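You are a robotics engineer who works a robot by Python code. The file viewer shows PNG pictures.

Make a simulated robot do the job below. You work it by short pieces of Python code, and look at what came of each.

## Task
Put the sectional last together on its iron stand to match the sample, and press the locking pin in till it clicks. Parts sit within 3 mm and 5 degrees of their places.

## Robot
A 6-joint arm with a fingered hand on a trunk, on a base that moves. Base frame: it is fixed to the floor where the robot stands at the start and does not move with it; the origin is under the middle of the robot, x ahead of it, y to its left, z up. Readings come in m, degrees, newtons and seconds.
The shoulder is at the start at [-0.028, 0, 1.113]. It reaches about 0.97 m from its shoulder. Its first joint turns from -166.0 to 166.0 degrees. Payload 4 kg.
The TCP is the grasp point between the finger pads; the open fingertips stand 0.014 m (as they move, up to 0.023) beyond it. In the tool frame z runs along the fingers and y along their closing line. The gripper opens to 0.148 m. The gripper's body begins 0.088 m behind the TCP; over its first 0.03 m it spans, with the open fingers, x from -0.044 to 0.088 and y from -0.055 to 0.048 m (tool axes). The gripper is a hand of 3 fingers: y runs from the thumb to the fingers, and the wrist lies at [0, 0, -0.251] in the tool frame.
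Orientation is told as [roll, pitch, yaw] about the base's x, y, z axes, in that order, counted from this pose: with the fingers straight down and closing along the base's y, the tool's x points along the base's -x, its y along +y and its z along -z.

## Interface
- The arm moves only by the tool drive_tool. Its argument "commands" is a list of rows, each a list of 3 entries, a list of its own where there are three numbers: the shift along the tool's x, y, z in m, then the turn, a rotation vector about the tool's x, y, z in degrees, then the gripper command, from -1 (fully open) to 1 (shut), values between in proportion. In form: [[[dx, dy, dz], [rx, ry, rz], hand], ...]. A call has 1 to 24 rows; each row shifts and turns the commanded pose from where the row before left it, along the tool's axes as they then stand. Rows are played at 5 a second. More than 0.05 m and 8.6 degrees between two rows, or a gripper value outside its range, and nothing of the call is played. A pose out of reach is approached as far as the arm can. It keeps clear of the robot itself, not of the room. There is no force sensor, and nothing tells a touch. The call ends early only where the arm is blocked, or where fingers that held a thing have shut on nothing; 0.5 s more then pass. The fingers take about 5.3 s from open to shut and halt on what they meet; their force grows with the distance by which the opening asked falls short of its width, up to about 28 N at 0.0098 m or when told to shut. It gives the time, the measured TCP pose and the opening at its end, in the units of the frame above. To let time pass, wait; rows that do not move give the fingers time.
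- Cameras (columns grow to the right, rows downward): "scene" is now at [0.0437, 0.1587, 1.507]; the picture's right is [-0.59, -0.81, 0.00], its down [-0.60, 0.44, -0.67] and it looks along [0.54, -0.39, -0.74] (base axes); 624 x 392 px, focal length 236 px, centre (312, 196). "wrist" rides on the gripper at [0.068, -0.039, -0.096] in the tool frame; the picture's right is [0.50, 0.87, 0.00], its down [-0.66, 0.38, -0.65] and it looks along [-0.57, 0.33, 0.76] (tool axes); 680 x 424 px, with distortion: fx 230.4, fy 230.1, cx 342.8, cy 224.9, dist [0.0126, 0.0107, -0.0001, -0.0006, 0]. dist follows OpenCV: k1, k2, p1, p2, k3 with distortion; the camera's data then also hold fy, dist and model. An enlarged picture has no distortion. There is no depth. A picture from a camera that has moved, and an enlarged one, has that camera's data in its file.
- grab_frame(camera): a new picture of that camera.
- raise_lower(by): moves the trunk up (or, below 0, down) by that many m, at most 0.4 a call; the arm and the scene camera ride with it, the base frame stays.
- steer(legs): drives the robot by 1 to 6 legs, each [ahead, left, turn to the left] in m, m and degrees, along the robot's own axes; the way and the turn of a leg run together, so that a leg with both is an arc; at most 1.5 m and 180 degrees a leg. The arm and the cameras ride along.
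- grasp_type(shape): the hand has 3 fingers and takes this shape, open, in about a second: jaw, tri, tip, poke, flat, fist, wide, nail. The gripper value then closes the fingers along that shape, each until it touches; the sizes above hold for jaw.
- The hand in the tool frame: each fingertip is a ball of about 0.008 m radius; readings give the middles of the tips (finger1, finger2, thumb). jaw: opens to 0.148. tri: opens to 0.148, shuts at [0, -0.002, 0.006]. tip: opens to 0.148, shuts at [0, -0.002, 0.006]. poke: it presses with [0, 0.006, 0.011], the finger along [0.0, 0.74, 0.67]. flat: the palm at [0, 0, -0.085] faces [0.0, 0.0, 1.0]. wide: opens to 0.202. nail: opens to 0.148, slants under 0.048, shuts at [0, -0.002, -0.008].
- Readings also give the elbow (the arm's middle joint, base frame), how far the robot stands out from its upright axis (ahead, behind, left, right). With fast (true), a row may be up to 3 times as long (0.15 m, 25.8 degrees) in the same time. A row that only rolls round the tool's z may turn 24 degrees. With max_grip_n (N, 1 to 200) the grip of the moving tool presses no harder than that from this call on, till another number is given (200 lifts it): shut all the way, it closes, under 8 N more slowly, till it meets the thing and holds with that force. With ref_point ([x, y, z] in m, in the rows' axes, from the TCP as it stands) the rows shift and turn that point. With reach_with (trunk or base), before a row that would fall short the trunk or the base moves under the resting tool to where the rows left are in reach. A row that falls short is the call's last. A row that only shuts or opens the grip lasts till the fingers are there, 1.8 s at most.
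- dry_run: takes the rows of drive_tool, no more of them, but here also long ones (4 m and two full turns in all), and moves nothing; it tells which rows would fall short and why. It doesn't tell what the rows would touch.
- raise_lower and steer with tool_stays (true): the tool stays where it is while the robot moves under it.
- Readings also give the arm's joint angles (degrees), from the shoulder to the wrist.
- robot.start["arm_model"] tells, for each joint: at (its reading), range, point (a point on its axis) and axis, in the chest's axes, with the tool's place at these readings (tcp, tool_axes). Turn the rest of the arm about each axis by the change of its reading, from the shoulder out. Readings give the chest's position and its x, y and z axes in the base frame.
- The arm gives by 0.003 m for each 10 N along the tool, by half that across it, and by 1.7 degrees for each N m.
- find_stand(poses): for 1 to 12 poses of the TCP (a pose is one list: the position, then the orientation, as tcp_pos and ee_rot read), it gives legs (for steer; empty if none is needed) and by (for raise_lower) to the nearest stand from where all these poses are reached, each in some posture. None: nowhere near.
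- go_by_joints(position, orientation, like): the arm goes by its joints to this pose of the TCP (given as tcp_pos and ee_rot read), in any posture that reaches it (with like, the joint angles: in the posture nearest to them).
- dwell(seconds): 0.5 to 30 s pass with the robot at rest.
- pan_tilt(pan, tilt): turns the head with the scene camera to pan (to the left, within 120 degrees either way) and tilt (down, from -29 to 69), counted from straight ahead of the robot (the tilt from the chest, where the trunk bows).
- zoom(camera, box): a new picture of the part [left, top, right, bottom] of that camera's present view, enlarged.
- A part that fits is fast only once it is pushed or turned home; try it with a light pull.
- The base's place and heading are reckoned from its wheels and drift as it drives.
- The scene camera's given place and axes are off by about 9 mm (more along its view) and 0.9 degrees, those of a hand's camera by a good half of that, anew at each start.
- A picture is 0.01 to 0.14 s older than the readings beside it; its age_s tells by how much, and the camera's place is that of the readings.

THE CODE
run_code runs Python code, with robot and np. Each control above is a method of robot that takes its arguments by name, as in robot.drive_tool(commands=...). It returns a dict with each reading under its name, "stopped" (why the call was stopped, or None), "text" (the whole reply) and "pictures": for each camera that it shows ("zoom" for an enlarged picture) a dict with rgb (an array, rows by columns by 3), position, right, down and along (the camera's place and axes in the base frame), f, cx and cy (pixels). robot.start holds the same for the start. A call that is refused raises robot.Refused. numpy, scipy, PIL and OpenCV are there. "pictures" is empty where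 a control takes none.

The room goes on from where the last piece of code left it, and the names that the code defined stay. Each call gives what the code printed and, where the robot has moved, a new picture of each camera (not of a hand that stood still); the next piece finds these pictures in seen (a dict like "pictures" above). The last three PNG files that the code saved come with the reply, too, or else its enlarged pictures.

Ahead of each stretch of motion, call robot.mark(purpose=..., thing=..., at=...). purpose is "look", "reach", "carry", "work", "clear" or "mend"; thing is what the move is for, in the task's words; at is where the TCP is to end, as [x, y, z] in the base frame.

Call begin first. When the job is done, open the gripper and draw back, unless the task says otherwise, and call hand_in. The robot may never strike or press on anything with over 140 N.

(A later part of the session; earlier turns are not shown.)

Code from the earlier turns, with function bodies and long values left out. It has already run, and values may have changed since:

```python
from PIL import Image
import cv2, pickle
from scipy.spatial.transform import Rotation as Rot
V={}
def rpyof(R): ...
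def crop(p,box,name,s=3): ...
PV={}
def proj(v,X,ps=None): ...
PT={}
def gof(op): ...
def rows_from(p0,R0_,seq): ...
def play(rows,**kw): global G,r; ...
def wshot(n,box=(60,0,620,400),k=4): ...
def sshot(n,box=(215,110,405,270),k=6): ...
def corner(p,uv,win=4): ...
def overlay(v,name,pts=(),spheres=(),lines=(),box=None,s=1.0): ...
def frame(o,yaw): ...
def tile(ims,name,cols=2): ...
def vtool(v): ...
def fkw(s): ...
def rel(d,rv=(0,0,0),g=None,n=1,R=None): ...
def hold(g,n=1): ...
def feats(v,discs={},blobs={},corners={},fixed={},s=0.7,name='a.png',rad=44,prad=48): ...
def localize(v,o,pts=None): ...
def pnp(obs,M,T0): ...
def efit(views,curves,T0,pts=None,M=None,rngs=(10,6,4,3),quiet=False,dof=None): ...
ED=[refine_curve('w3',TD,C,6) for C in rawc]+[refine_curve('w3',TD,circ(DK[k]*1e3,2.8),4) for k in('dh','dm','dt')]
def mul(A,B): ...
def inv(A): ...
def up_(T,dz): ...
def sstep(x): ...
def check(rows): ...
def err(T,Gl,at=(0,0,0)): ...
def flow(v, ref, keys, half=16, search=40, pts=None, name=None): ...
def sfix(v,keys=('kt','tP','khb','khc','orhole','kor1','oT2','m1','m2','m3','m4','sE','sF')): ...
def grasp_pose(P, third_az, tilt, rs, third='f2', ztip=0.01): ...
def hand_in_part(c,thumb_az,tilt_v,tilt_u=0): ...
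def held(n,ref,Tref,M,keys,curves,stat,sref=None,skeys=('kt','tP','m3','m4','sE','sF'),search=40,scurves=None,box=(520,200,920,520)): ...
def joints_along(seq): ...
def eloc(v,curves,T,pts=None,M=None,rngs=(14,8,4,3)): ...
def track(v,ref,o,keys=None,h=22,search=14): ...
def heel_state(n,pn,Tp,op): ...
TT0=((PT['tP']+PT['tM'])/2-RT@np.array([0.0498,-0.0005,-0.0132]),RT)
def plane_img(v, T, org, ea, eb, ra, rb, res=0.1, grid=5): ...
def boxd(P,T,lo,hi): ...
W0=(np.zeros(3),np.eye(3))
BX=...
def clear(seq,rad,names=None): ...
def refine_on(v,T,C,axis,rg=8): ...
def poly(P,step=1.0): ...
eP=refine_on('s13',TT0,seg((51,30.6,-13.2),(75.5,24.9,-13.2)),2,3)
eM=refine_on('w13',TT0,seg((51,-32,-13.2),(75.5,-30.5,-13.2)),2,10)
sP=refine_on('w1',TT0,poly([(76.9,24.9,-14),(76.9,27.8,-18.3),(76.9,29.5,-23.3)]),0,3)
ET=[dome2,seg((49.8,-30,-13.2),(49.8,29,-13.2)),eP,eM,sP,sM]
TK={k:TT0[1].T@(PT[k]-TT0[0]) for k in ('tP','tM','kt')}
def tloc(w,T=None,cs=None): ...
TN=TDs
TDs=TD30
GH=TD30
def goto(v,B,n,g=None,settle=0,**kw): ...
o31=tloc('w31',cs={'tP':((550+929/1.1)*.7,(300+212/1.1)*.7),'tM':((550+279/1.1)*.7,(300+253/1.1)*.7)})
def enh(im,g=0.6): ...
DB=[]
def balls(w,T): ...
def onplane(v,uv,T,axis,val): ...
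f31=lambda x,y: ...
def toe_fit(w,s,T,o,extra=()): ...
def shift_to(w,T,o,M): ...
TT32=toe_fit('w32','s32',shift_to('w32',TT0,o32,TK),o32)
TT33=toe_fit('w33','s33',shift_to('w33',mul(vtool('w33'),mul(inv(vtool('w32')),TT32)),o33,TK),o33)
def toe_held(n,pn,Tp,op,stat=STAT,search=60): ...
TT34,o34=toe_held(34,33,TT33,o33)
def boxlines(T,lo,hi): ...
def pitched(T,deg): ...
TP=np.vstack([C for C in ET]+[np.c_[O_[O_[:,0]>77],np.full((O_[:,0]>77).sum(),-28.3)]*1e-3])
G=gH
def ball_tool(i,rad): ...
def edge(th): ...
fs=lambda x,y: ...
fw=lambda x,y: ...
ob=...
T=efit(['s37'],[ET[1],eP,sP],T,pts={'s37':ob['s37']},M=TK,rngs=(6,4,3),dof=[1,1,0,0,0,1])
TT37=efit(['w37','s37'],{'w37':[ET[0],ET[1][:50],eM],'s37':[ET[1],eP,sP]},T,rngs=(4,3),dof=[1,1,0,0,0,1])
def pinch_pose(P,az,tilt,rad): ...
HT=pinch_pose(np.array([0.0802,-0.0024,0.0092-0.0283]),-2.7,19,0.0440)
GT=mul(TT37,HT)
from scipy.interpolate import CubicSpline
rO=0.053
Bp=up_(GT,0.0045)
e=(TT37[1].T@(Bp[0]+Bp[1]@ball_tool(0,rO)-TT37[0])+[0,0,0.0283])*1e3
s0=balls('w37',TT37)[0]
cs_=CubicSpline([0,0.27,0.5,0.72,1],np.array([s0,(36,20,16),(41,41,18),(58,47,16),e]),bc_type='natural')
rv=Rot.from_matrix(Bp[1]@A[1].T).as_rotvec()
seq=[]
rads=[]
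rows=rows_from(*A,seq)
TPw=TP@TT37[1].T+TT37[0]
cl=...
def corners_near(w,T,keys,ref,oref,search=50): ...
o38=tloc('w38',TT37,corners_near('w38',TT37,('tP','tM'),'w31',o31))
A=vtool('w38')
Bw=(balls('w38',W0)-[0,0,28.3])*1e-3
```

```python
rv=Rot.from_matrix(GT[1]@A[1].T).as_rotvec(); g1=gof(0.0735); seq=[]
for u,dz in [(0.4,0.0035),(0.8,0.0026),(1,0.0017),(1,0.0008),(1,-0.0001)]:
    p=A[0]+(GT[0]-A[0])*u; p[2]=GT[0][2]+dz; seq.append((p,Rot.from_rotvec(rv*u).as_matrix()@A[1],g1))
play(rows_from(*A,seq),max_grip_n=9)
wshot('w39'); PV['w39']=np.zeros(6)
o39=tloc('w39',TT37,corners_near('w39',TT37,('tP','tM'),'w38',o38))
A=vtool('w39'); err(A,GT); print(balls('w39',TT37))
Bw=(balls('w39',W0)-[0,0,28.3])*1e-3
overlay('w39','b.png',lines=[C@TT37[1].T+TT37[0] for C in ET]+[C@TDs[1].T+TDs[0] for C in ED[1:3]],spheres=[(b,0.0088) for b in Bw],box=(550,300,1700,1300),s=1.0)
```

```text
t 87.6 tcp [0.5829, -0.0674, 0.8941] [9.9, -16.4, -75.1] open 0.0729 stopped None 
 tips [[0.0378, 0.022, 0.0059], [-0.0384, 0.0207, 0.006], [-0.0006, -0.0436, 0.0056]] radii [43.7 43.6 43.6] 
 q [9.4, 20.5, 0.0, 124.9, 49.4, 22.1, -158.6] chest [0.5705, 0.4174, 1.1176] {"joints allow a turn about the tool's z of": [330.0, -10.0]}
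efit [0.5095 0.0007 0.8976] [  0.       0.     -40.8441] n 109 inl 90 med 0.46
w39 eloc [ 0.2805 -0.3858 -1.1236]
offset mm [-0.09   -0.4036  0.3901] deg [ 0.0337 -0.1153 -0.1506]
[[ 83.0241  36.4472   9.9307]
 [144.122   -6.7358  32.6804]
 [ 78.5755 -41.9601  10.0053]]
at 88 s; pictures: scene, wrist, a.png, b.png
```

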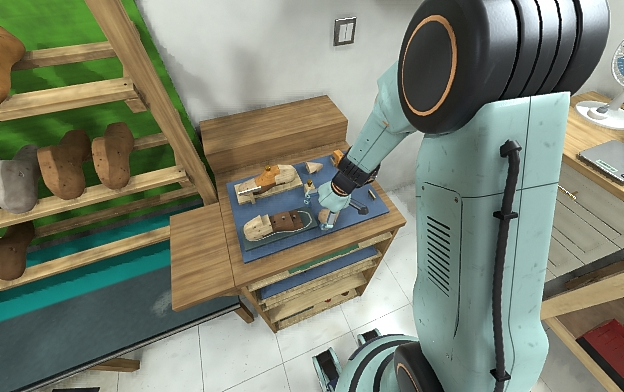

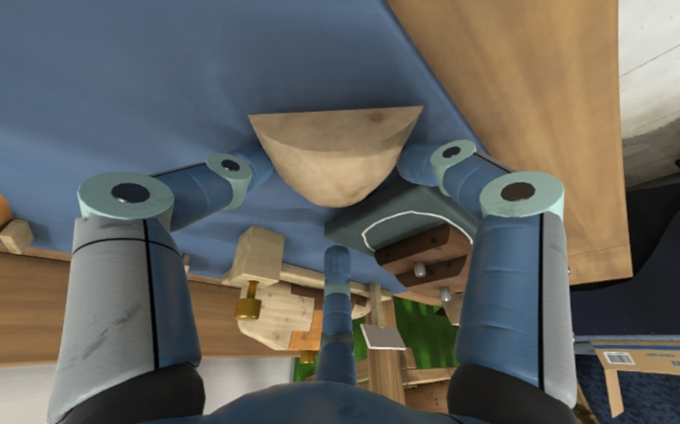

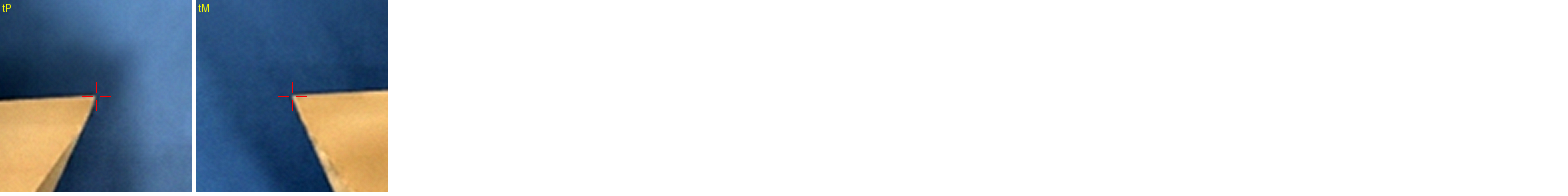

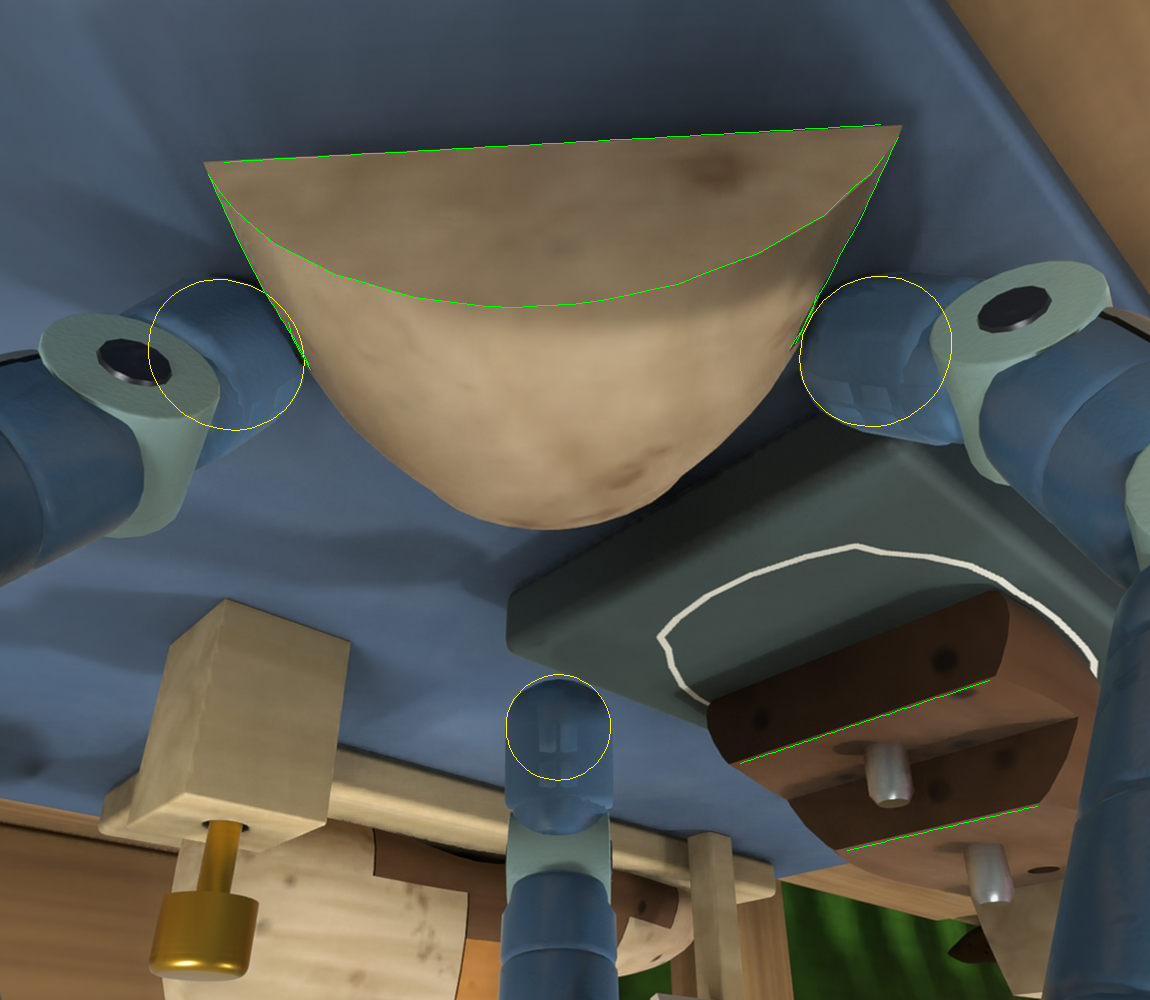

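```python
hd=TT37[1][:,0]
play(rel(-0.0008*hd+[0.0002,0.0002,-0.0019])+hold(G,1)+hold(gof(0.060),1)+hold(gof(0.060),5),max_grip_n=8)
for k,uv in {'blkA':(227,601),'blkB':(350,642),'blkC':(185,792),'olB':(660,637)}.items():
    PT[k]=onplane('w39',(550+uv[0],300+uv[1]),W0,2,{'blkA':0.868,'blkB':0.868,'blkC':0.9083,'olB':0.8827}[k])
ST2=['kdF','olA','dtt','dmt','blkA','blkB','blkC','olB']
localize('w39',flow('w39','w38',ST2,search=20)); print(np.round(balls('w39',W0)[:,2]-28.3-868.2,1))
TT39=toe_fit('w39',None,TT37,o39); err(TT39,TT37,(0.08,0,-0.022))
TT40,o40=toe_held(40,39,TT39,o39,ST2); err(TT40,TT37,(0.08,0,-0.022)); print(np.round(balls('w40',W0)[:,2]-28.3-868.2,1))
Bw=(balls('w40',W0)-[0,0,28.3])*1e-3
overlay('w40','b.png',lines=[C@TT40[1].T+TT40[0] for C in ET]+[C@TDs[1].T+TDs[0] for C in ED[1:3]],spheres=[(b,0.0088) for b in Bw],box=(550,300,1700,1300),s=1.0)
```

```text
t 90.1 tcp [0.5826, -0.0674, 0.8948] [9.8, -16.5, -75.0] open 0.0604 stopped None 
 tips [[0.0301, 0.0203, 0.0056], [-0.0314, 0.0183, 0.0048], [-0.0002, -0.0382, 0.0063]] radii [36.3 36.3 38.2] 
 q [9.5, 20.6, 0.0, 124.9, 49.6, 22.0, -159.0] chest [0.5705, 0.4173, 1.1176] {"joints allow a turn about the tool's z of": [330.0, -10.0]}
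w39 loc [ 0.5361 -0.0465 -1.1664] [-0.0197  0.0877  0.0648] {'kdF': 0.2, 'olA': 0.3, 'dtt': 0.4, 'dmt': 0.3, 'blkA': 0.2, 'blkB': 0.1, 'blkC': 0.6, 'olB': 0.4}
  tool [ 0.5825 -0.0676  0.8949] [  9.8001 -16.3703 -75.0478]
[ 9.8 32.5  9.9]
efit [0.5102 0.0008 0.8966] [ -0.2197   0.2246 -41.1105] n 113 inl 110 med 0.07
offset mm [ 0.0642  0.2628 -0.2206] deg [-0.0186  0.3136 -0.266 ]
w40 loc [-0.38   -0.639  -0.9121] [-0.048   0.0807  0.0129] {'kdF': 0.1, 'olA': 0.3, 'dtt': 0.2, 'dmt': 0.2, 'blkA': 0.3, 'blkB': 0.1, 'blkC': 0.3, 'olB': 0.2}
  tool [ 0.5815 -0.0676  0.8941] [  9.739  -16.3342 -75.0767]
{'tP': [25.9, -5.7], 'tM': [13.5, -6.2]}
efit [0.5098 0.0029 0.8967] [ -0.1713   0.2766 -41.2136] n 113 inl 108 med 0.06
[[ 88.9589  29.2754  11.4551]
 [137.9376  -6.2293  30.8903]
 [ 82.5395 -38.8379   9.37  ]]
in hand [ 82.4313 -45.8659 -35.145 ] [ 0.6772 19.2074 32.6077]
offset mm [-0.468   2.2717 -0.1428] deg [ 0.0523  0.3211 -0.3691]
[11.2 30.5  9.3]
at 90 s; pictures: scene, wrist, a.png, b.png
```

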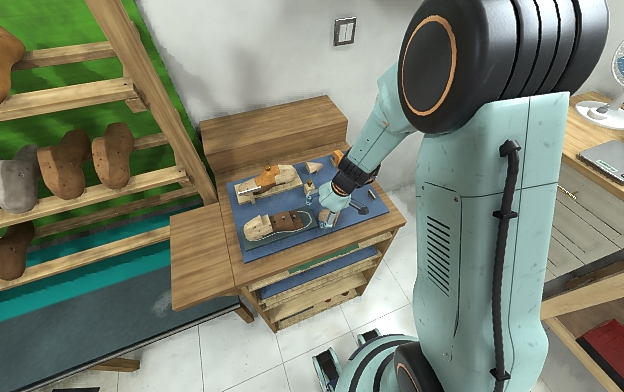

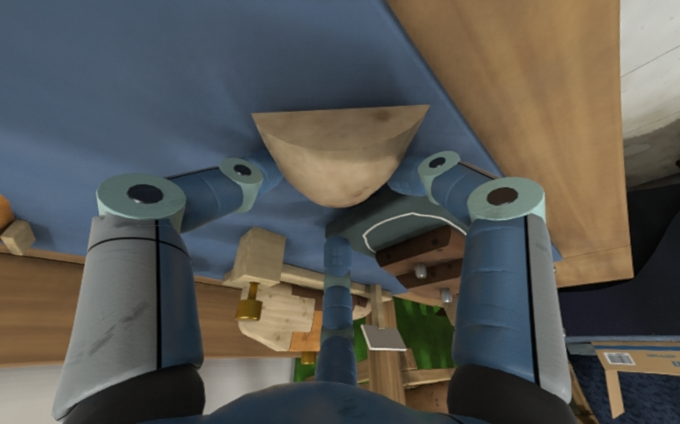

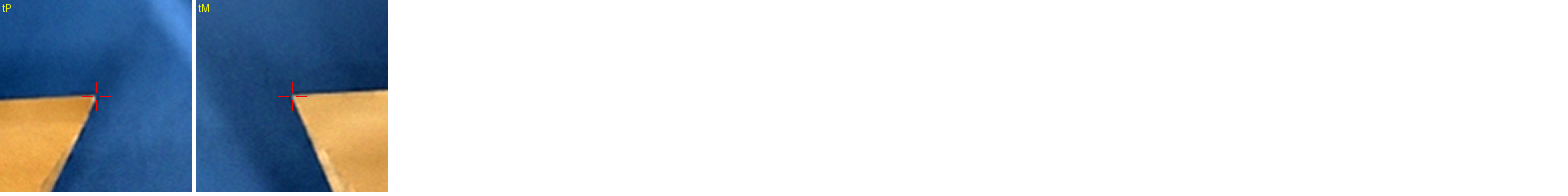

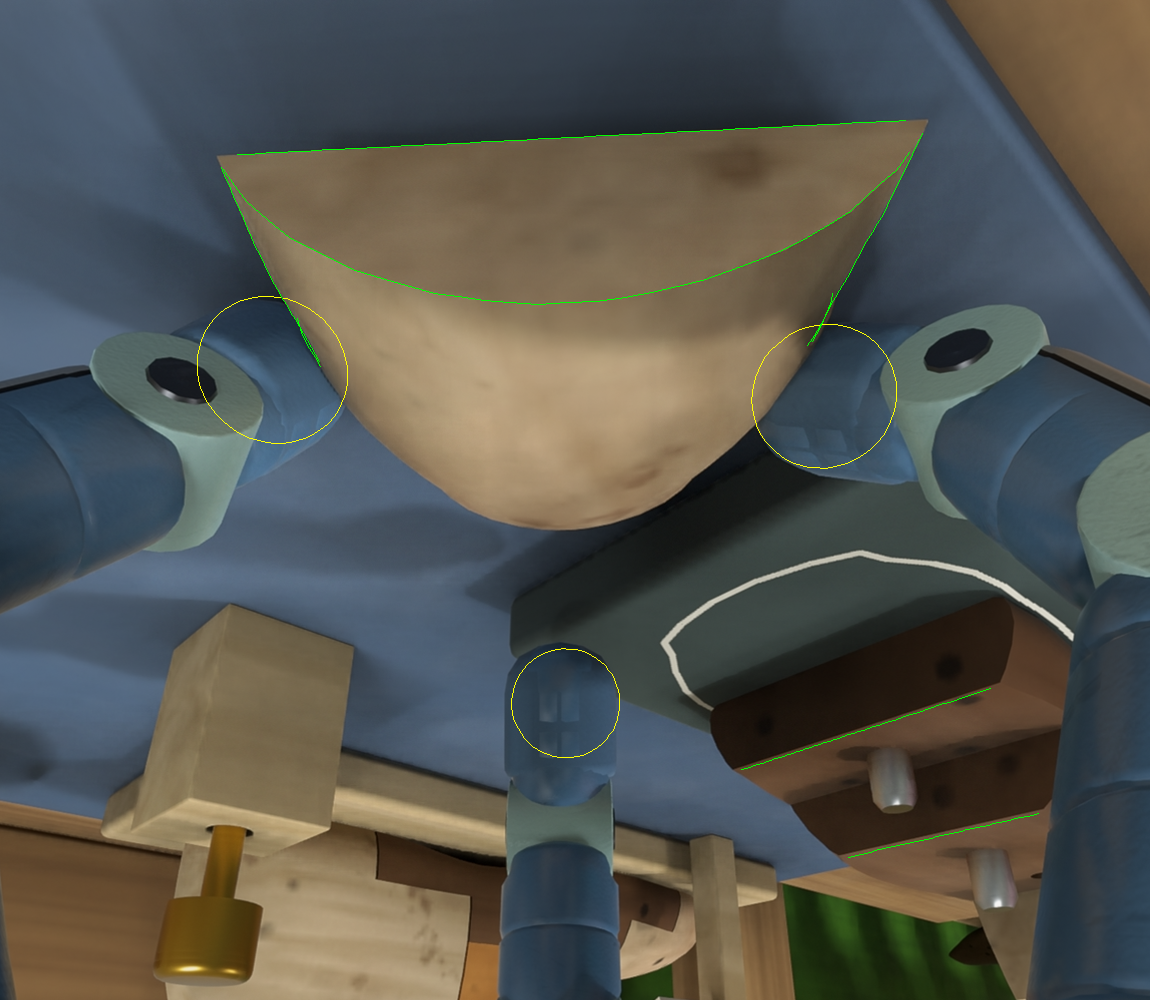

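```python
def toolpt(w,T,p): t,R=vtool(w); return R.T@(T[1]@(np.array(p)*1e-3-[0,0,0.0283])+T[0]-t)*1e3
Rt=vtool('w32')[1].T@TT32[1]
for p in [(70,26.4,15.1),(65,-31.3,15.1)]:
    P_=[toolpt(w,T,p) for w,T in (('w32',TT32),('w33',TT33),('w34',TT34))]; print(p,np.round(np.diff(P_,axis=0)@Rt,2).tolist())
    print('  px',np.round(np.diff([proj(w,T[1]@(np.array(p)*1e-3-[0,0,0.0283])+T[0]) for w,T in (('w32',TT32),('w33',TT33),('w34',TT34))],axis=0),2).tolist())
pts={'tax1':(1280+140/1.5,500+335/1.5),'top1':(1280+185/1.5,500+143/1.5),'notch1':(1280+215/1.5,500+295/1.5),'hub1':(1280+370/1.5,500+190/1.5),'hubT':(560+240/1.5,540+203/1.5),'topT':(560+335/1.5,540+80/1.5),'botT':(560+405/1.5,540+308/1.5),'knk1':(1785,770),'knkT':(312,778)}
a=track('w33','w32',pts,h=20); b=track('w34','w33',a,h=20)
ims=[]
for k in ['w32','w33','w34']:
    for bx in [(1300,570,1460,780),(750,580,910,790)]:
        a=V[k]['rgb'][bx[1]:bx[3],bx[0]:bx[2]].astype(float); a=np.clip((a-30)*2.0,0,255).astype(np.uint8); ims.append(Image.fromarray(a).resize((480,630),Image.BICUBIC))
tile(ims[::2]+ims[1::2],'a.png',3)
sshot('s40'); sfix('s40',('m3','m4','sE','sF'))
overlay('s40','c.png',lines=[C@TT40[1].T+TT40[0] for C in ET],spheres=[(b,0.0088) for b in Bw],box=(520,480,820,760),s=3)
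```

```text
(70, 26.4, 15.1) [[0.26, -0.1, 0.57], [0.25, 0.04, -0.07]]
  px [[-0.45, 4.78], [0.03, 1.16]]
(65, -31.3, 15.1) [[-0.05, -0.07, 0.06], [-0.02, 0.07, -0.15]]
  px [[-0.76, 0.02], [0.71, -0.97]]
lost top1 0.5406084
lost botT 0.5957995
lost knk1 0.36357924
{'tax1': [-3.2, 4.3], 'notch1': [-2.9, 3.8], 'hub1': [-3.1, 3.0], 'hubT': [2.5, 0.8], 'topT': [6.2, 1.2], 'knkT': [4.2, 0.9]}
{'tax1': [-1.6, 0.8], 'notch1': [-2.1, 1.3], 'hub1': [-2.7, 2.2], 'hubT': [2.7, 0.1], 'topT': [7.0, -0.3], 'knkT': [5.7, 0.2]}
s40 loc [-0.0834 -0.0074 -0.0192] [-0.0001  0.0158  0.0106] {'m3': 0.2, 'm4': 0.2, 'sE': 0.0, 'sF': 0.1}
at 90 s; pictures: a.png, c.png
```

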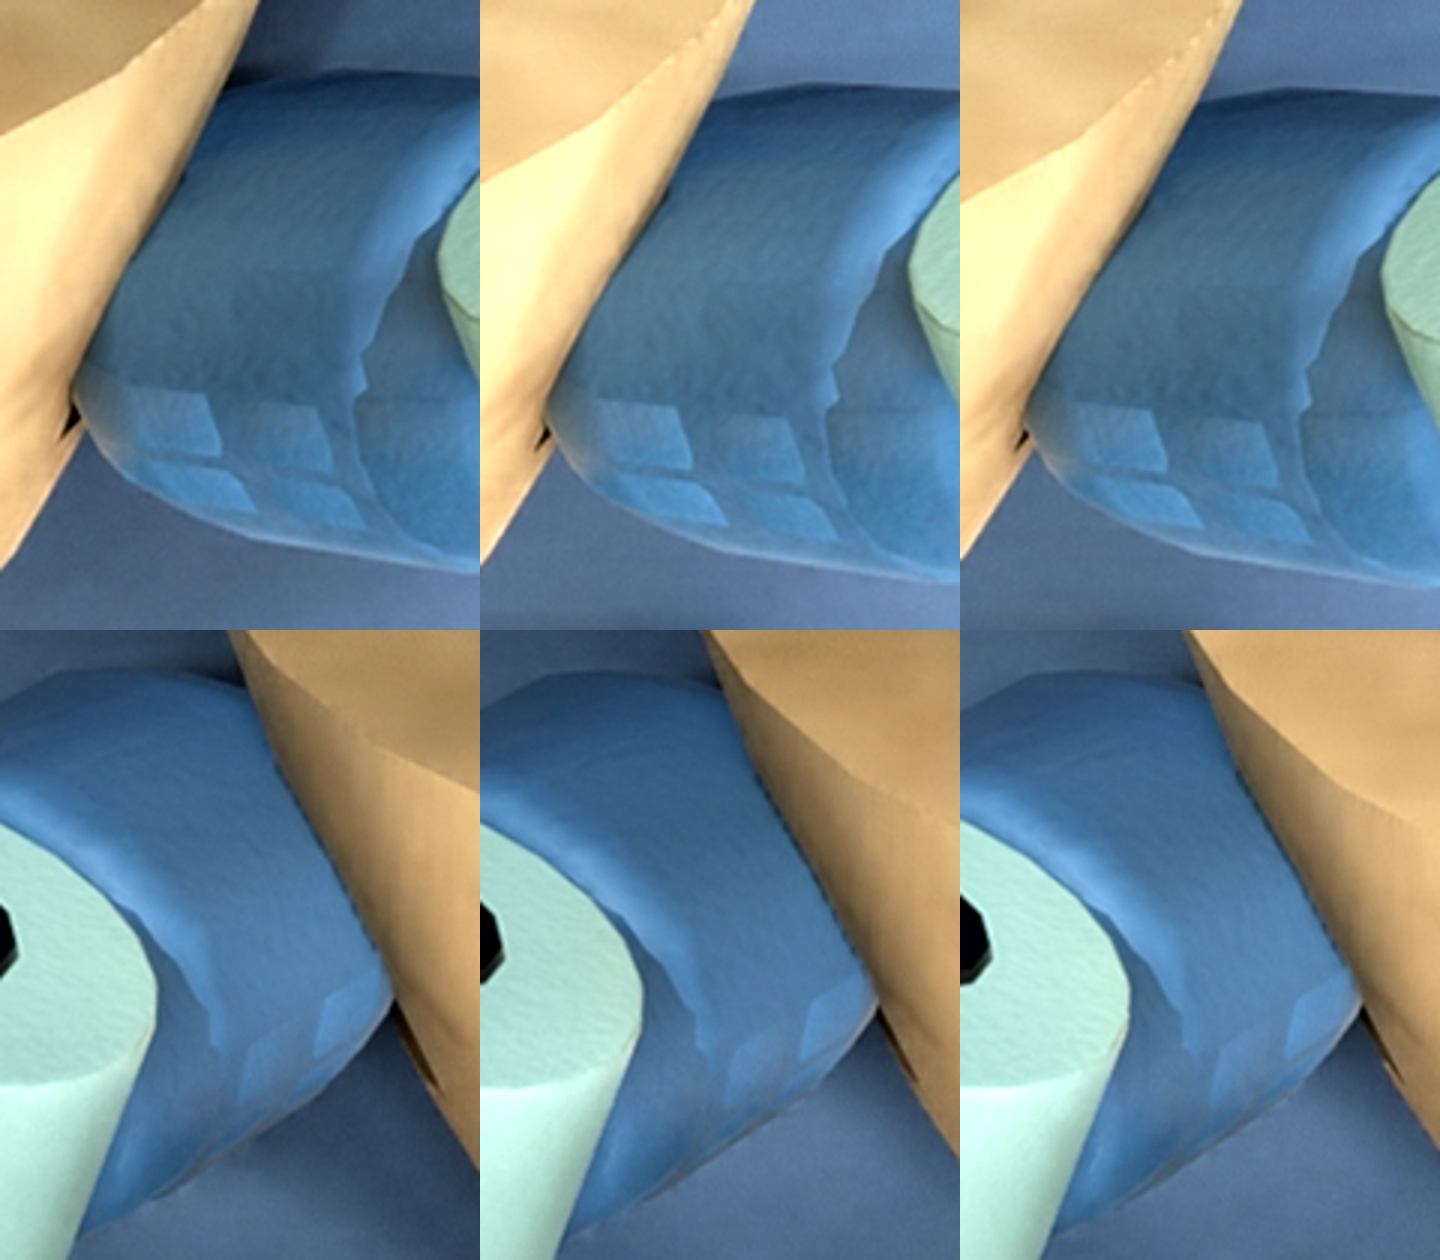

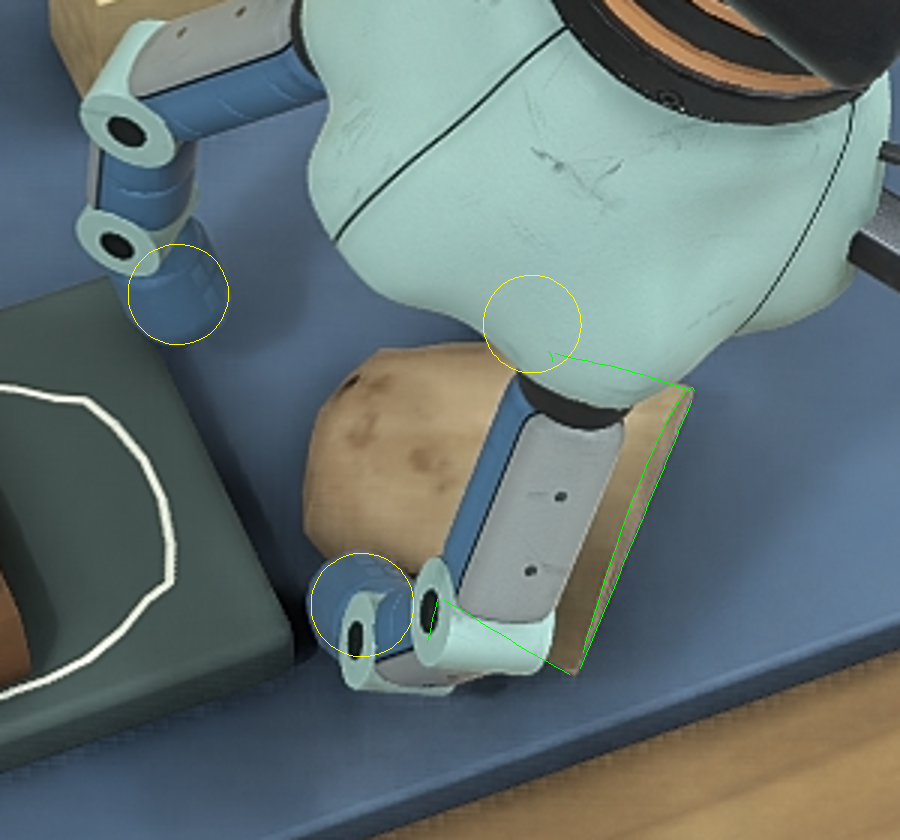

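```python
TT40f=frame([TT40[0][0],TT40[0][1],0.8965],-41.2); err(TT40f,TT40,(0.07,0,-0.013))
HT=pinch_pose(np.array([0.0686,-0.0022,0.0151-0.0283]),-4.3,12,0.0415)
GT=mul(TT40f,HT); A=vtool('w40'); rv=Rot.from_matrix(GT[1]@A[1].T).as_rotvec(); gO=gof(0.079); seq=[]; rads=[]
m=(ball_tool(0,0.046)+ball_tool(2,0.046))/2; m0=A[0]+A[1]@m; m1=GT[0]+GT[1]@m
for u,w_,rad in [(0,0.4,0.037),(0,0.7,0.039),(0.02,0.9,0.042),(0.1,1,0.045),(0.35,1,0.0465),(0.65,1,0.0465),(0.9,1,0.0465),(1,1,0.0465)]:
    Q_=Rot.from_rotvec(rv*u).as_matrix()@A[1]; p=m0+(m1-m0)*[u,u,w_]; seq.append((p-Q_@m,Q_,gO)); rads.append(rad)
for s_,rr in zip(seq,rads): print(np.round([(TT40f[1].T@(s_[0]+s_[1]@ball_tool(i,rr)-TT40f[0])+[0,0,0.0283])*1e3 for i in range(3)],1).tolist())
clear(seq,np.array(rads),['stand','block','pin']); rows=rows_from(*A,seq); check(rows); Q=joints_along(seq)
robot.mark(purpose='mend',thing='round toe of the last',at=[float(a) for a in GT[0]])
play(rows)
wshot('w41'); sshot('s41'); sfix('s41',('m3','m4','sE','sF'))
localize('w41',flow('w41','w38',ST2,search=30))
o41=feats('w41',corners=corners_near('w41',TT40f,('tP','tM'),'w31',o31))
TT41=toe_fit('w41',None,shift_to('w41',TT40f,o41,TK),o41); err(TT41,TT40f,(0.07,0,-0.013)); print(balls('w41',TT41))
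err(mul(inv(TT41),vtool('w41')),HT)
Bw=(balls('w41',W0)-[0,0,28.3])*1e-3
overlay('w41','b.png',lines=[C@TT41[1].T+TT41[0] for C in ET]+[C@TDs[1].T+TDs[0] for C in ED[1:3]],spheres=[(b,0.0088) for b in Bw],box=(550,300,1700,1300),s=1.0)
overlay('s41','c.png',lines=[C@TT41[1].T+TT41[0] for C in ET],spheres=[(b,0.0088) for b in Bw],box=(520,480,820,760),s=3)
```

```text
offset mm [ 0.0844 -0.0001  0.0947] deg [-0.0533 -0.321   0.0132]
[[86.5, 28.7, 12.5], [139.0, -6.4, 32.1], [82.8, -37.8, 12.2]]
[[85.7, 30.5, 14.0], [140.8, -6.5, 34.6], [81.8, -39.5, 13.8]]
[[84.1, 33.2, 14.8], [143.4, -6.6, 36.6], [79.9, -42.0, 14.5]]
[[81.8, 36.0, 14.9], [145.4, -6.8, 37.6], [77.2, -44.3, 14.7]]
[[78.0, 37.9, 14.7], [144.0, -6.8, 36.0], [72.6, -45.0, 14.5]]
[[74.2, 38.6, 14.7], [140.4, -6.8, 33.5], [68.0, -44.2, 14.5]]
[[71.0, 39.1, 14.6], [137.5, -6.8, 31.4], [64.1, -43.6, 14.5]]
[[69.7, 39.4, 14.6], [136.2, -6.8, 30.5], [62.6, -43.4, 14.5]]
{'stand': (3.8, 2), 'block': (43.7, 4), 'pin': (48.7, 3)}
8 rows; max step 0.003739059202622224 max turn 2.1552553058102024
min [   7.4   19.7    0.   122.9   26.3   22.3 -157.6    0. ] max [   9.552   20.288    0.     124.648   48.206   23.443 -133.018    0.   ] end [   7.4   19.8    0.   122.9   26.3   23.4 -133.     0. ]
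t 92.1 tcp [0.5748, -0.0581, 0.896] [6.4, -10.4, -75.9] open 0.0781 stopped None 
 tips [[0.0402, 0.0227, 0.0043], [-0.0394, 0.0235, 0.0056], [0.001, -0.0467, 0.0058]] radii [46.2 45.9 46.7] 
 q [7.3, 19.8, 0.0, 123.1, 26.9, 23.4, -133.8] chest [0.5705, 0.4173, 1.1176] {"joints allow a turn about the tool's z of": [300.0, -40.0]}
s41 loc [-0.0643 -0.0133 -0.027 ] [0.001  0.0123 0.0123] {'m3': 0.2, 'm4': 0.2, 'sE': 0.0, 'sF': 0.1}
w41 loc [-0.0723  0.1735 -0.9011] [-0.0342  0.0543  0.0454] {'kdF': 0.5, 'olA': 0.3, 'dtt': 0.1, 'dmt': 0.2, 'blkA': 0.5, 'blkB': 0.8, 'blkC': 0.3, 'olB': 0.3}
  tool [ 0.5744 -0.0584  0.8968] [  6.2184 -10.3451 -75.9215]
efit [0.5075 0.0034 0.8967] [ -0.192    0.3248 -39.9954] n 113 inl 110 med 0.08
offset mm [-1.3824  1.5975 -0.177 ] deg [0.0655 0.3716 1.2051]
[[ 72.5473  39.2746  15.6896]
 [138.0756  -7.0586  30.4112]
 [ 63.5837 -42.4552  13.4292]]
offset mm [ 2.5411 -0.0417 -0.6873] deg [ 0.333  -0.3867 -1.0479]
at 92 s; pictures: scene, wrist, a.png, b.png, c.png
```

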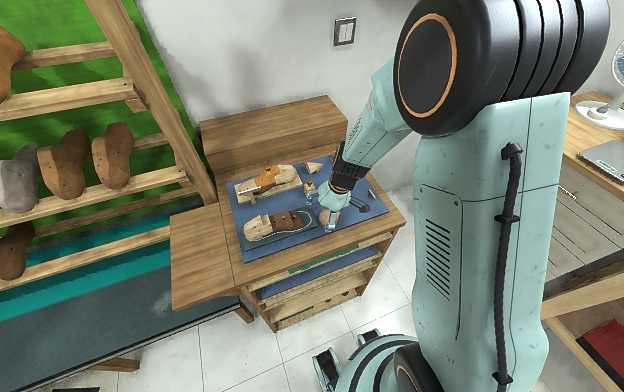

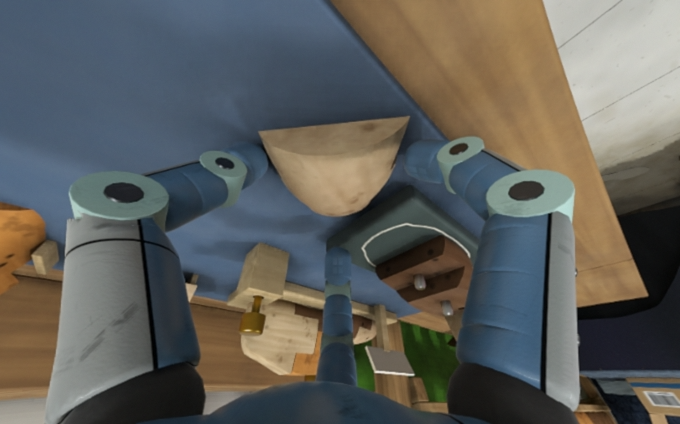

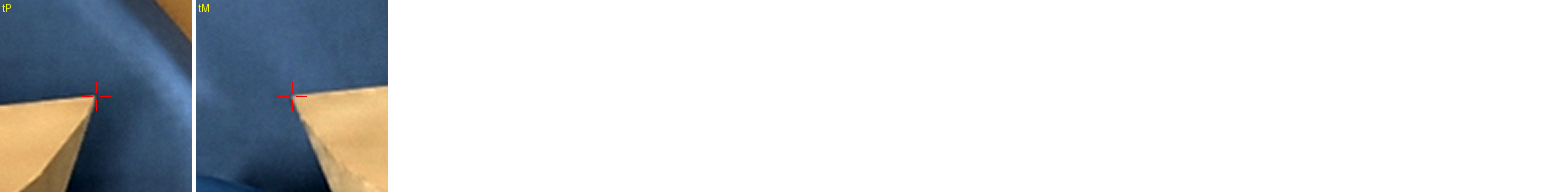

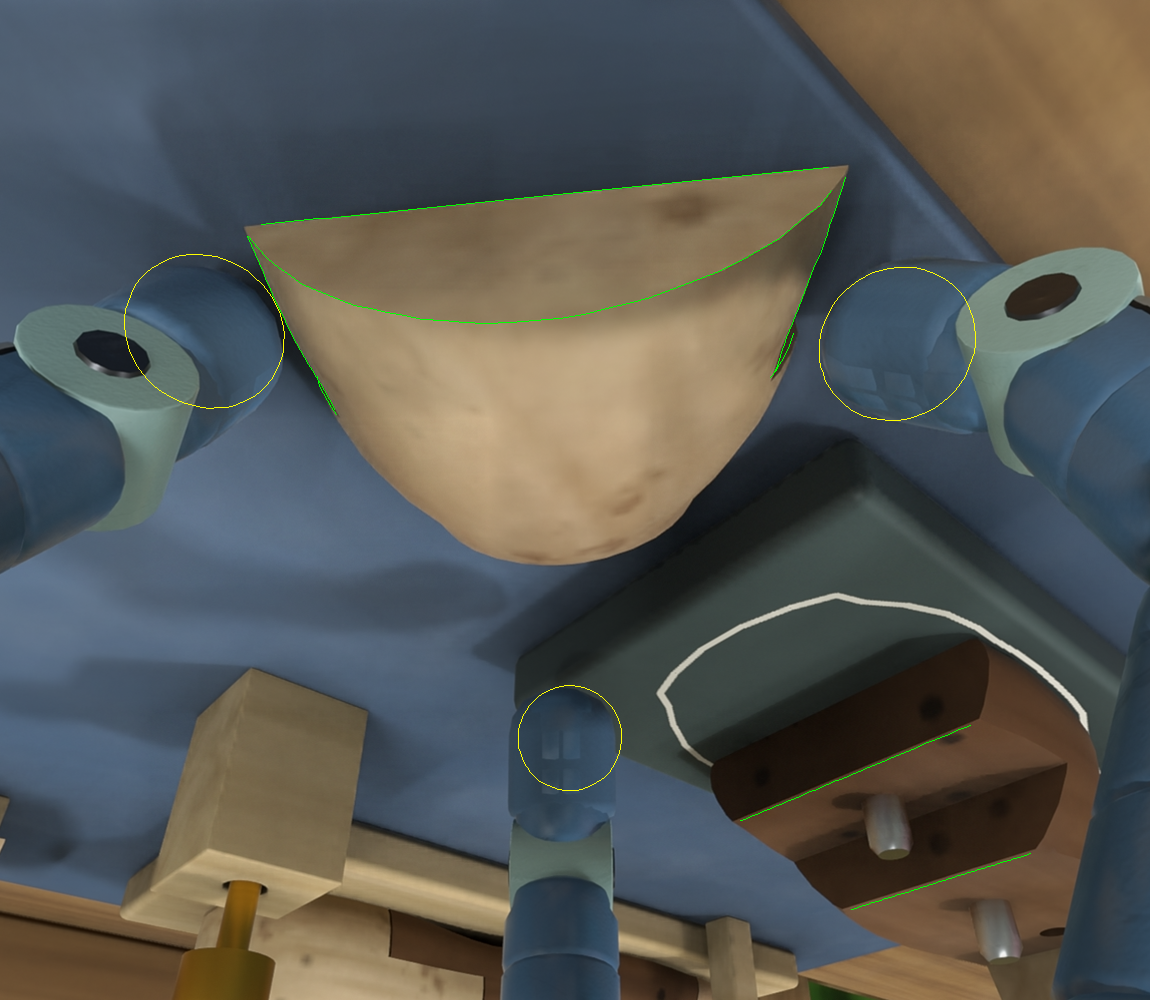

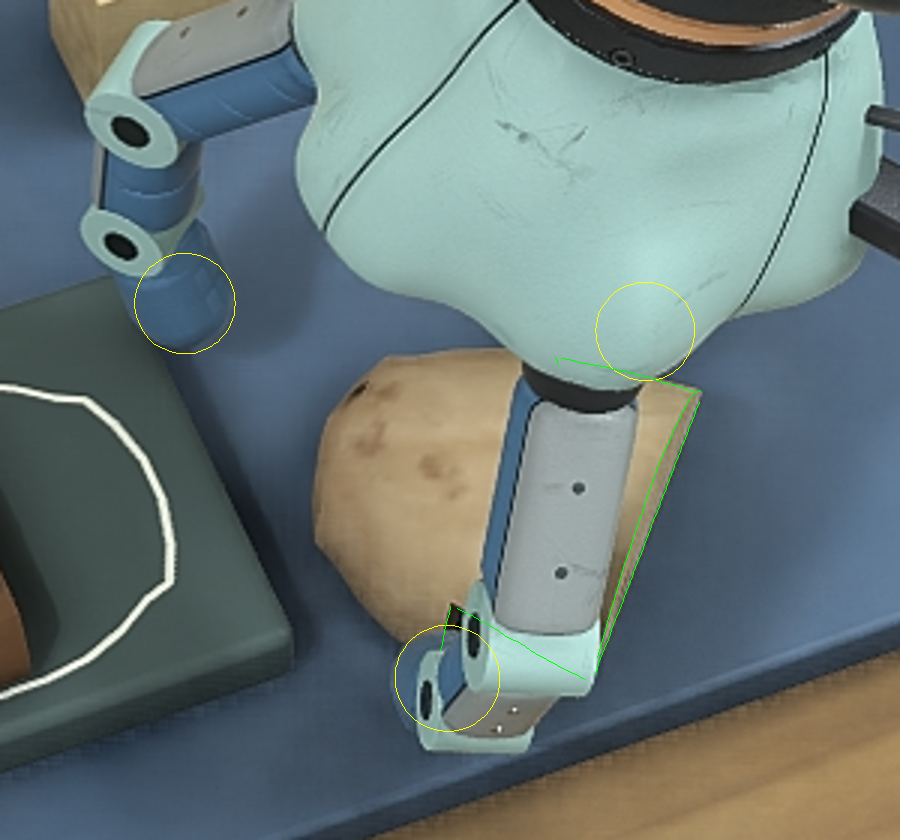

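```python
nom=lambda i,rad:np.array([rad*np.cos(np.radians([30,150,-90][i])),rad*np.sin(np.radians([30,150,-90][i])),0.006])
DBn=[np.array(V['w31']['st']['fingertips'][i])+DB[i]-nom(i,0.0487) for i in range(3)]; print(np.array(DBn)*1e3)
def ball_tool(i,rad): return nom(i,rad)+DBn[i]
DB=DBn
HT=pinch_pose(np.array([0.0685,-0.0023,0.0151-0.0283]),-4.3,12,0.0408)
print(np.round([(HT[0]+HT[1]@ball_tool(i,0.0408)+[0,0,0.0283])*1e3 for i in range(3)],1).tolist())
P32=mul(inv(TT0),vtool('w32')); print('earlier',np.round([(P32[0]+P32[1]@ball_tool(i,0.0408)+[0,0,0.0283])*1e3 for i in range(3)],1).tolist())
TT41f=frame([0,0,0],-40.0); c=np.array([0.07,0,-0.013]); TT41f=(TT41[0]+TT41[1]@c-TT41f[1]@c,TT41f[1])
GT=mul(TT41f,HT)
goto('w41',GT,2,g=gof(0.073))
wshot('w42'); PV['w42']=PV['w41'].copy(); localize('w42',flow('w42','w41',ST2,search=30))
o42=feats('w42',corners=corners_near('w42',TT41,('tP','tM'),'w41',o41))
TT42=toe_fit('w42',None,shift_to('w42',TT41,o42,TK),o42); err(TT42,TT41,(0.07,0,-0.013))
P_=mul(inv(TT42),vtool('w42')); err(P_,HT); print(np.round([(P_[0]+P_[1]@ball_tool(i,0.0408)+[0,0,0.0283])*1e3 for i in range(3)],1).tolist())
```

```text
[[ 1.7444  0.8562  4.7008]
 [-0.3914  0.7519  2.9584]
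 [ 0.738  -1.7254  4.018 ]]
[[71.5, 34.3, 14.8], [129.9, -6.7, 29.6], [65.5, -38.9, 15.4]]
earlier [[71.2, 34.3, 13.6], [130.1, -5.8, 28.5], [66.2, -38.9, 14.4]]
t 92.9 tcp [0.5727, -0.0555, 0.8976] [6.3, -10.3, -75.0] open 0.0721 stopped None 
 tips [[0.038, 0.0219, 0.0053], [-0.0383, 0.0221, 0.0062], [0.0006, -0.0439, 0.0056]] radii [43.9 44.2 43.9] 
 q [7.8, 19.6, 0.0, 123.3, 27.2, 23.8, -135.3] chest [0.5704, 0.4173, 1.1176] {"joints allow a turn about the tool's z of": [310.0, -30.0]}
w42 loc [-0.5906  0.1466  0.2192] [ 0.0004  0.0136 -0.0156] {'kdF': 0.1, 'olA': 0.2, 'dtt': 0.2, 'dmt': 0.1, 'blkA': 0.2, 'blkB': 0.6, 'blkC': 0.3, 'olB': 0.1}
  tool [ 0.572  -0.0562  0.8977] [  6.2939 -10.3008 -75.0875]
efit [0.5078 0.0037 0.8965] [ -0.2349   0.2572 -40.1869] n 116 inl 113 med 0.08
offset mm [ 0.1583  0.0693 -0.1207] deg [-0.0763 -0.0241 -0.1912]
offset mm [ 0.0994 -0.3764  0.0697] deg [ 0.4597 -0.3259 -0.0088]
[[71.7, 34.0, 15.1], [130.0, -7.1, 29.9], [65.6, -39.1, 15.1]]
at 93 s; pictures: scene, wrist, a.png
```

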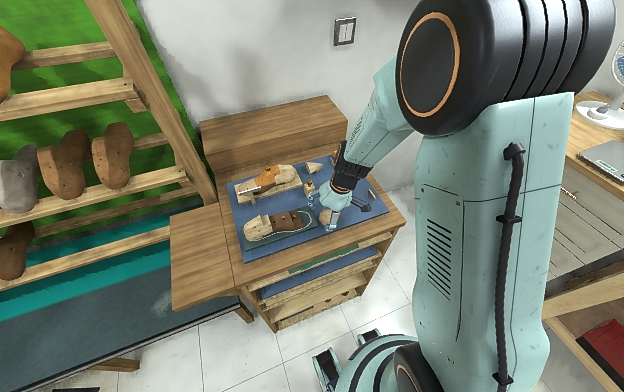

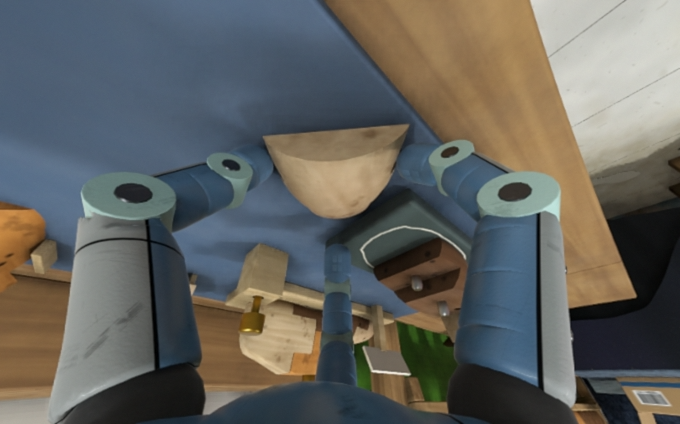

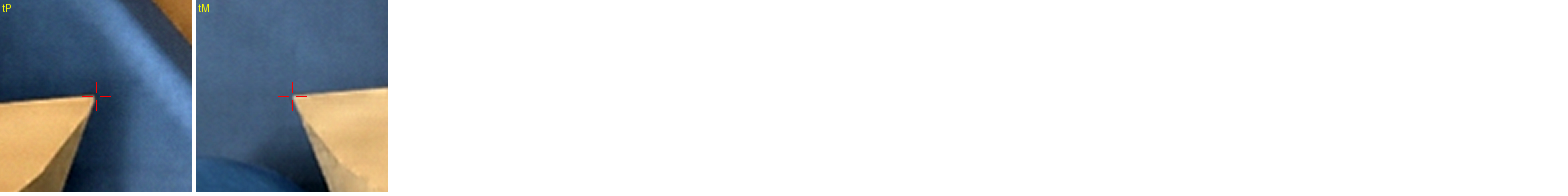

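```python
gH=gof(0.056)
play(hold(gH,1)+hold(gH,7),max_grip_n=7)
TT43,o43=toe_held(43,42,TT42,o42,ST2); err(TT43,TT42,(0.07,0,-0.013))
crop(V['w43'],(550,300,1700,1300),'c.png',1.0)
```

```text
t 95.2 tcp [0.5728, -0.0557, 0.8975] [6.3, -10.3, -75.1] open 0.0592 stopped None 
 tips [[0.0336, 0.0223, 0.0068], [-0.0235, 0.0138, 0.0025], [-0.0001, -0.0389, 0.0058]] radii [40.3 27.3 38.9] 
 q [7.8, 19.6, 0.0, 123.3, 27.2, 23.7, -135.3] chest [0.5705, 0.4172, 1.1176] {"joints allow a turn about the tool's z of": [310.0, -30.0]}
w43 loc [-0.5437  0.1315  0.3022] [-0.0019  0.0037 -0.0175] {'kdF': 0.2, 'olA': 0.1, 'dtt': 0.1, 'dmt': 0.1, 'blkA': 0.1, 'blkB': 0.5, 'blkC': 0.1, 'olB': 0.0}
  tool [ 0.572  -0.0563  0.8976] [  6.2892 -10.3155 -75.1148]
{'tP': [9.8, 36.0], 'tM': [11.8, 15.4]}
efit [0.5117 0.0039 0.8999] [  0.1398   2.4491 -42.1344] n 114 inl 109 med 0.09
[[ 71.18    34.1034  13.7986]
 [113.5852  -4.814   31.3105]
 [ 65.9729 -38.336   14.7399]]
in hand [ 72.1197 -40.7783 -20.1201] [ 0.4355 14.5094 32.456 ]
offset mm [ 1.961  -1.08    0.7377] deg [ 1.7248  1.4037 -1.9562]
at 95 s; pictures: scene, wrist, a.png, b.png, c.png
```

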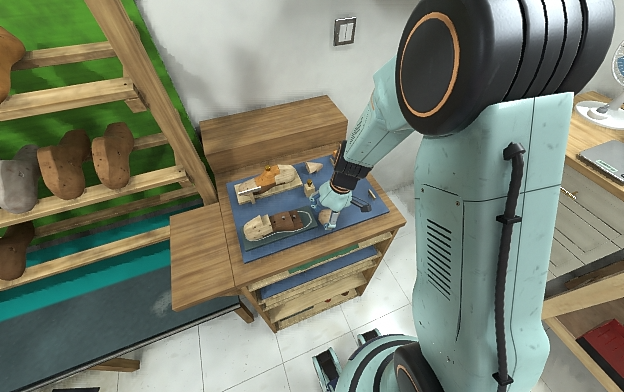

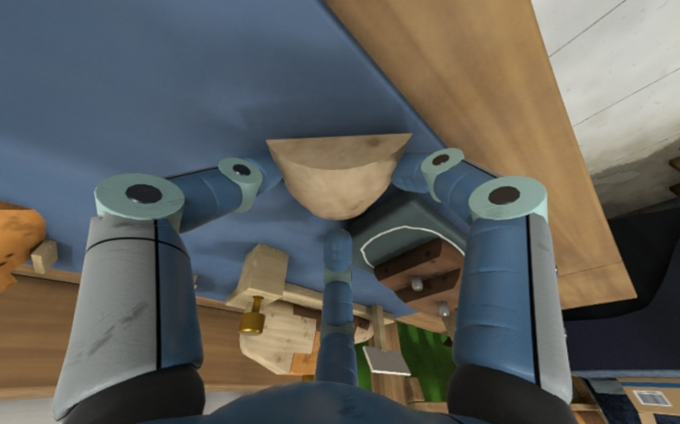

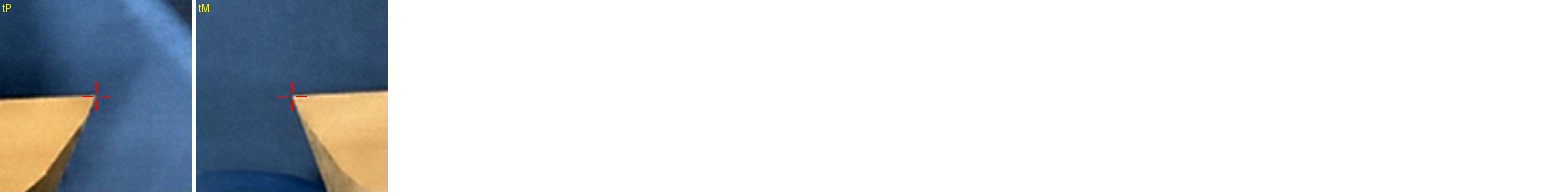

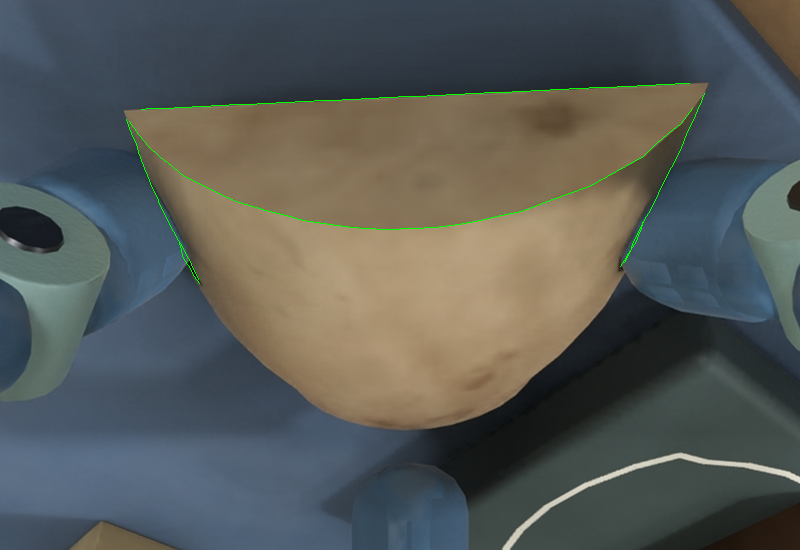

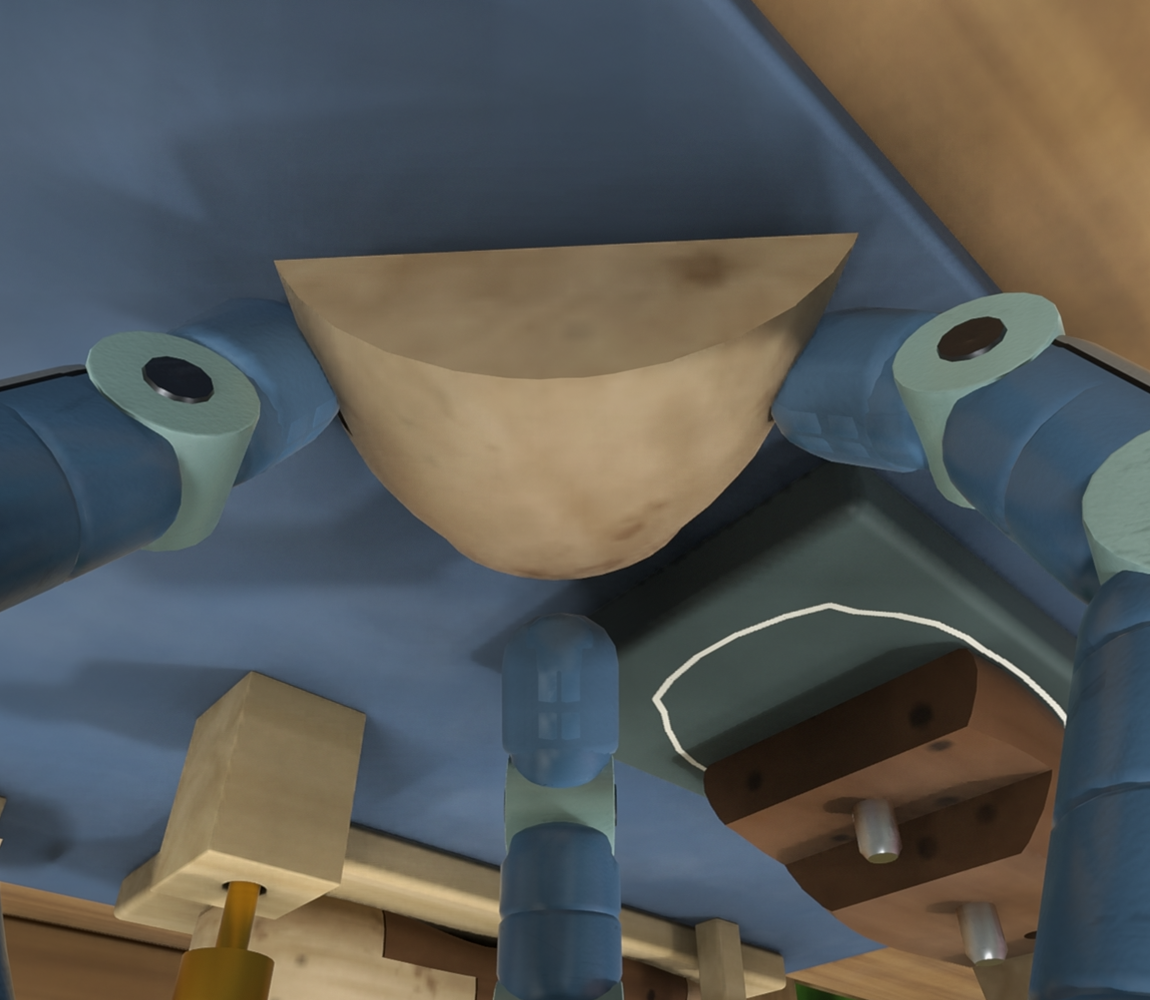

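```python
robot.mark(purpose='carry',thing='round toe of the last',at=[float(a) for a in mul(GH,HT)[0]])
play(rel([0,0,0.005],n=2)+hold(G,1))
TT44,o44=toe_held(44,43,TT43,o43,ST2); err(TT44,TT42,(0.07,0,-0.013))
fp={'tax1':(1375,730),'hub1':(1522,638),'hubT':(729,679),'knk1':(1745,748),'knkT':(345,750),'f2':(1110,915)}
fp44=track('w44','w43',fp,h=24,search=16); print('vs w34'); track('w34','w43',fp,h=24,search=30)
Rt=vtool('w43')[1].T@TT43[1]
for p in [(70,26.4,15.1),(65,-31.3,15.1)]: print(p,np.round((toolpt('w44',TT44,p)-toolpt('w43',TT43,p))@Rt,2))
```

```text
t 96.0 tcp [0.5729, -0.0553, 0.9013] [6.3, -10.4, -75.1] open 0.0595 stopped None 
 tips [[0.0335, 0.0203, 0.0063], [-0.0235, 0.0138, 0.0025], [-0.0001, -0.0389, 0.0058]] radii [39.2 27.3 38.9] 
 q [7.9, 19.1, 0.0, 123.3, 26.7, 24.3, -134.8] chest [0.5704, 0.4172, 1.1176] {"joints allow a turn about the tool's z of": [310.0, -30.0]}
w44 loc [-0.0306  0.1457  0.0285] [ 0.0087 -0.0201  0.0027] {'kdF': 0.1, 'olA': 0.0, 'dtt': 0.1, 'dmt': 0.1, 'blkA': 0.2, 'blkB': 0.3, 'blkC': 0.4, 'olB': 0.1}
  tool [ 0.5712 -0.0561  0.9016] [  6.2774 -10.3549 -75.1407]
{'tP': [-2.9, -6.2], 'tM': [-4.8, -0.4]}
efit [0.5101 0.0036 0.9049] [  0.0689   3.3358 -41.5631] n 115 inl 111 med 0.10
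[[ 70.9767  32.6145  14.2915]
 [113.7931  -5.0357  32.1968]
 [ 66.1043 -38.0392  14.8252]]
in hand [ 71.6476 -41.6371 -21.0841] [ 0.5275 15.4187 33.0834]
offset mm [ 0.5803 -0.698   4.63  ] deg [ 2.2443  2.1292 -1.3854]
{'tax1': [-2.0, -5.9], 'hub1': [-0.7, -6.0], 'hubT': [-2.4, -0.8], 'knk1': [0.3, -3.9], 'knkT': [-2.2, -0.2], 'f2': [-7.5, -1.0]}
vs w34
lost tax1 0.5719737
lost f2 0.55811596
{'hub1': [-0.3, -7.1], 'hubT': [-3.3, -2.8], 'knk1': [-1.3, -4.3], 'knkT': [-0.1, 0.1]}
(70, 26.4, 15.1) [-0.8  -0.26 -0.22]
(65, -31.3, 15.1) [-0.2  -0.31 -0.08]
at 96 s; pictures: scene, wrist, a.png, b.png
```

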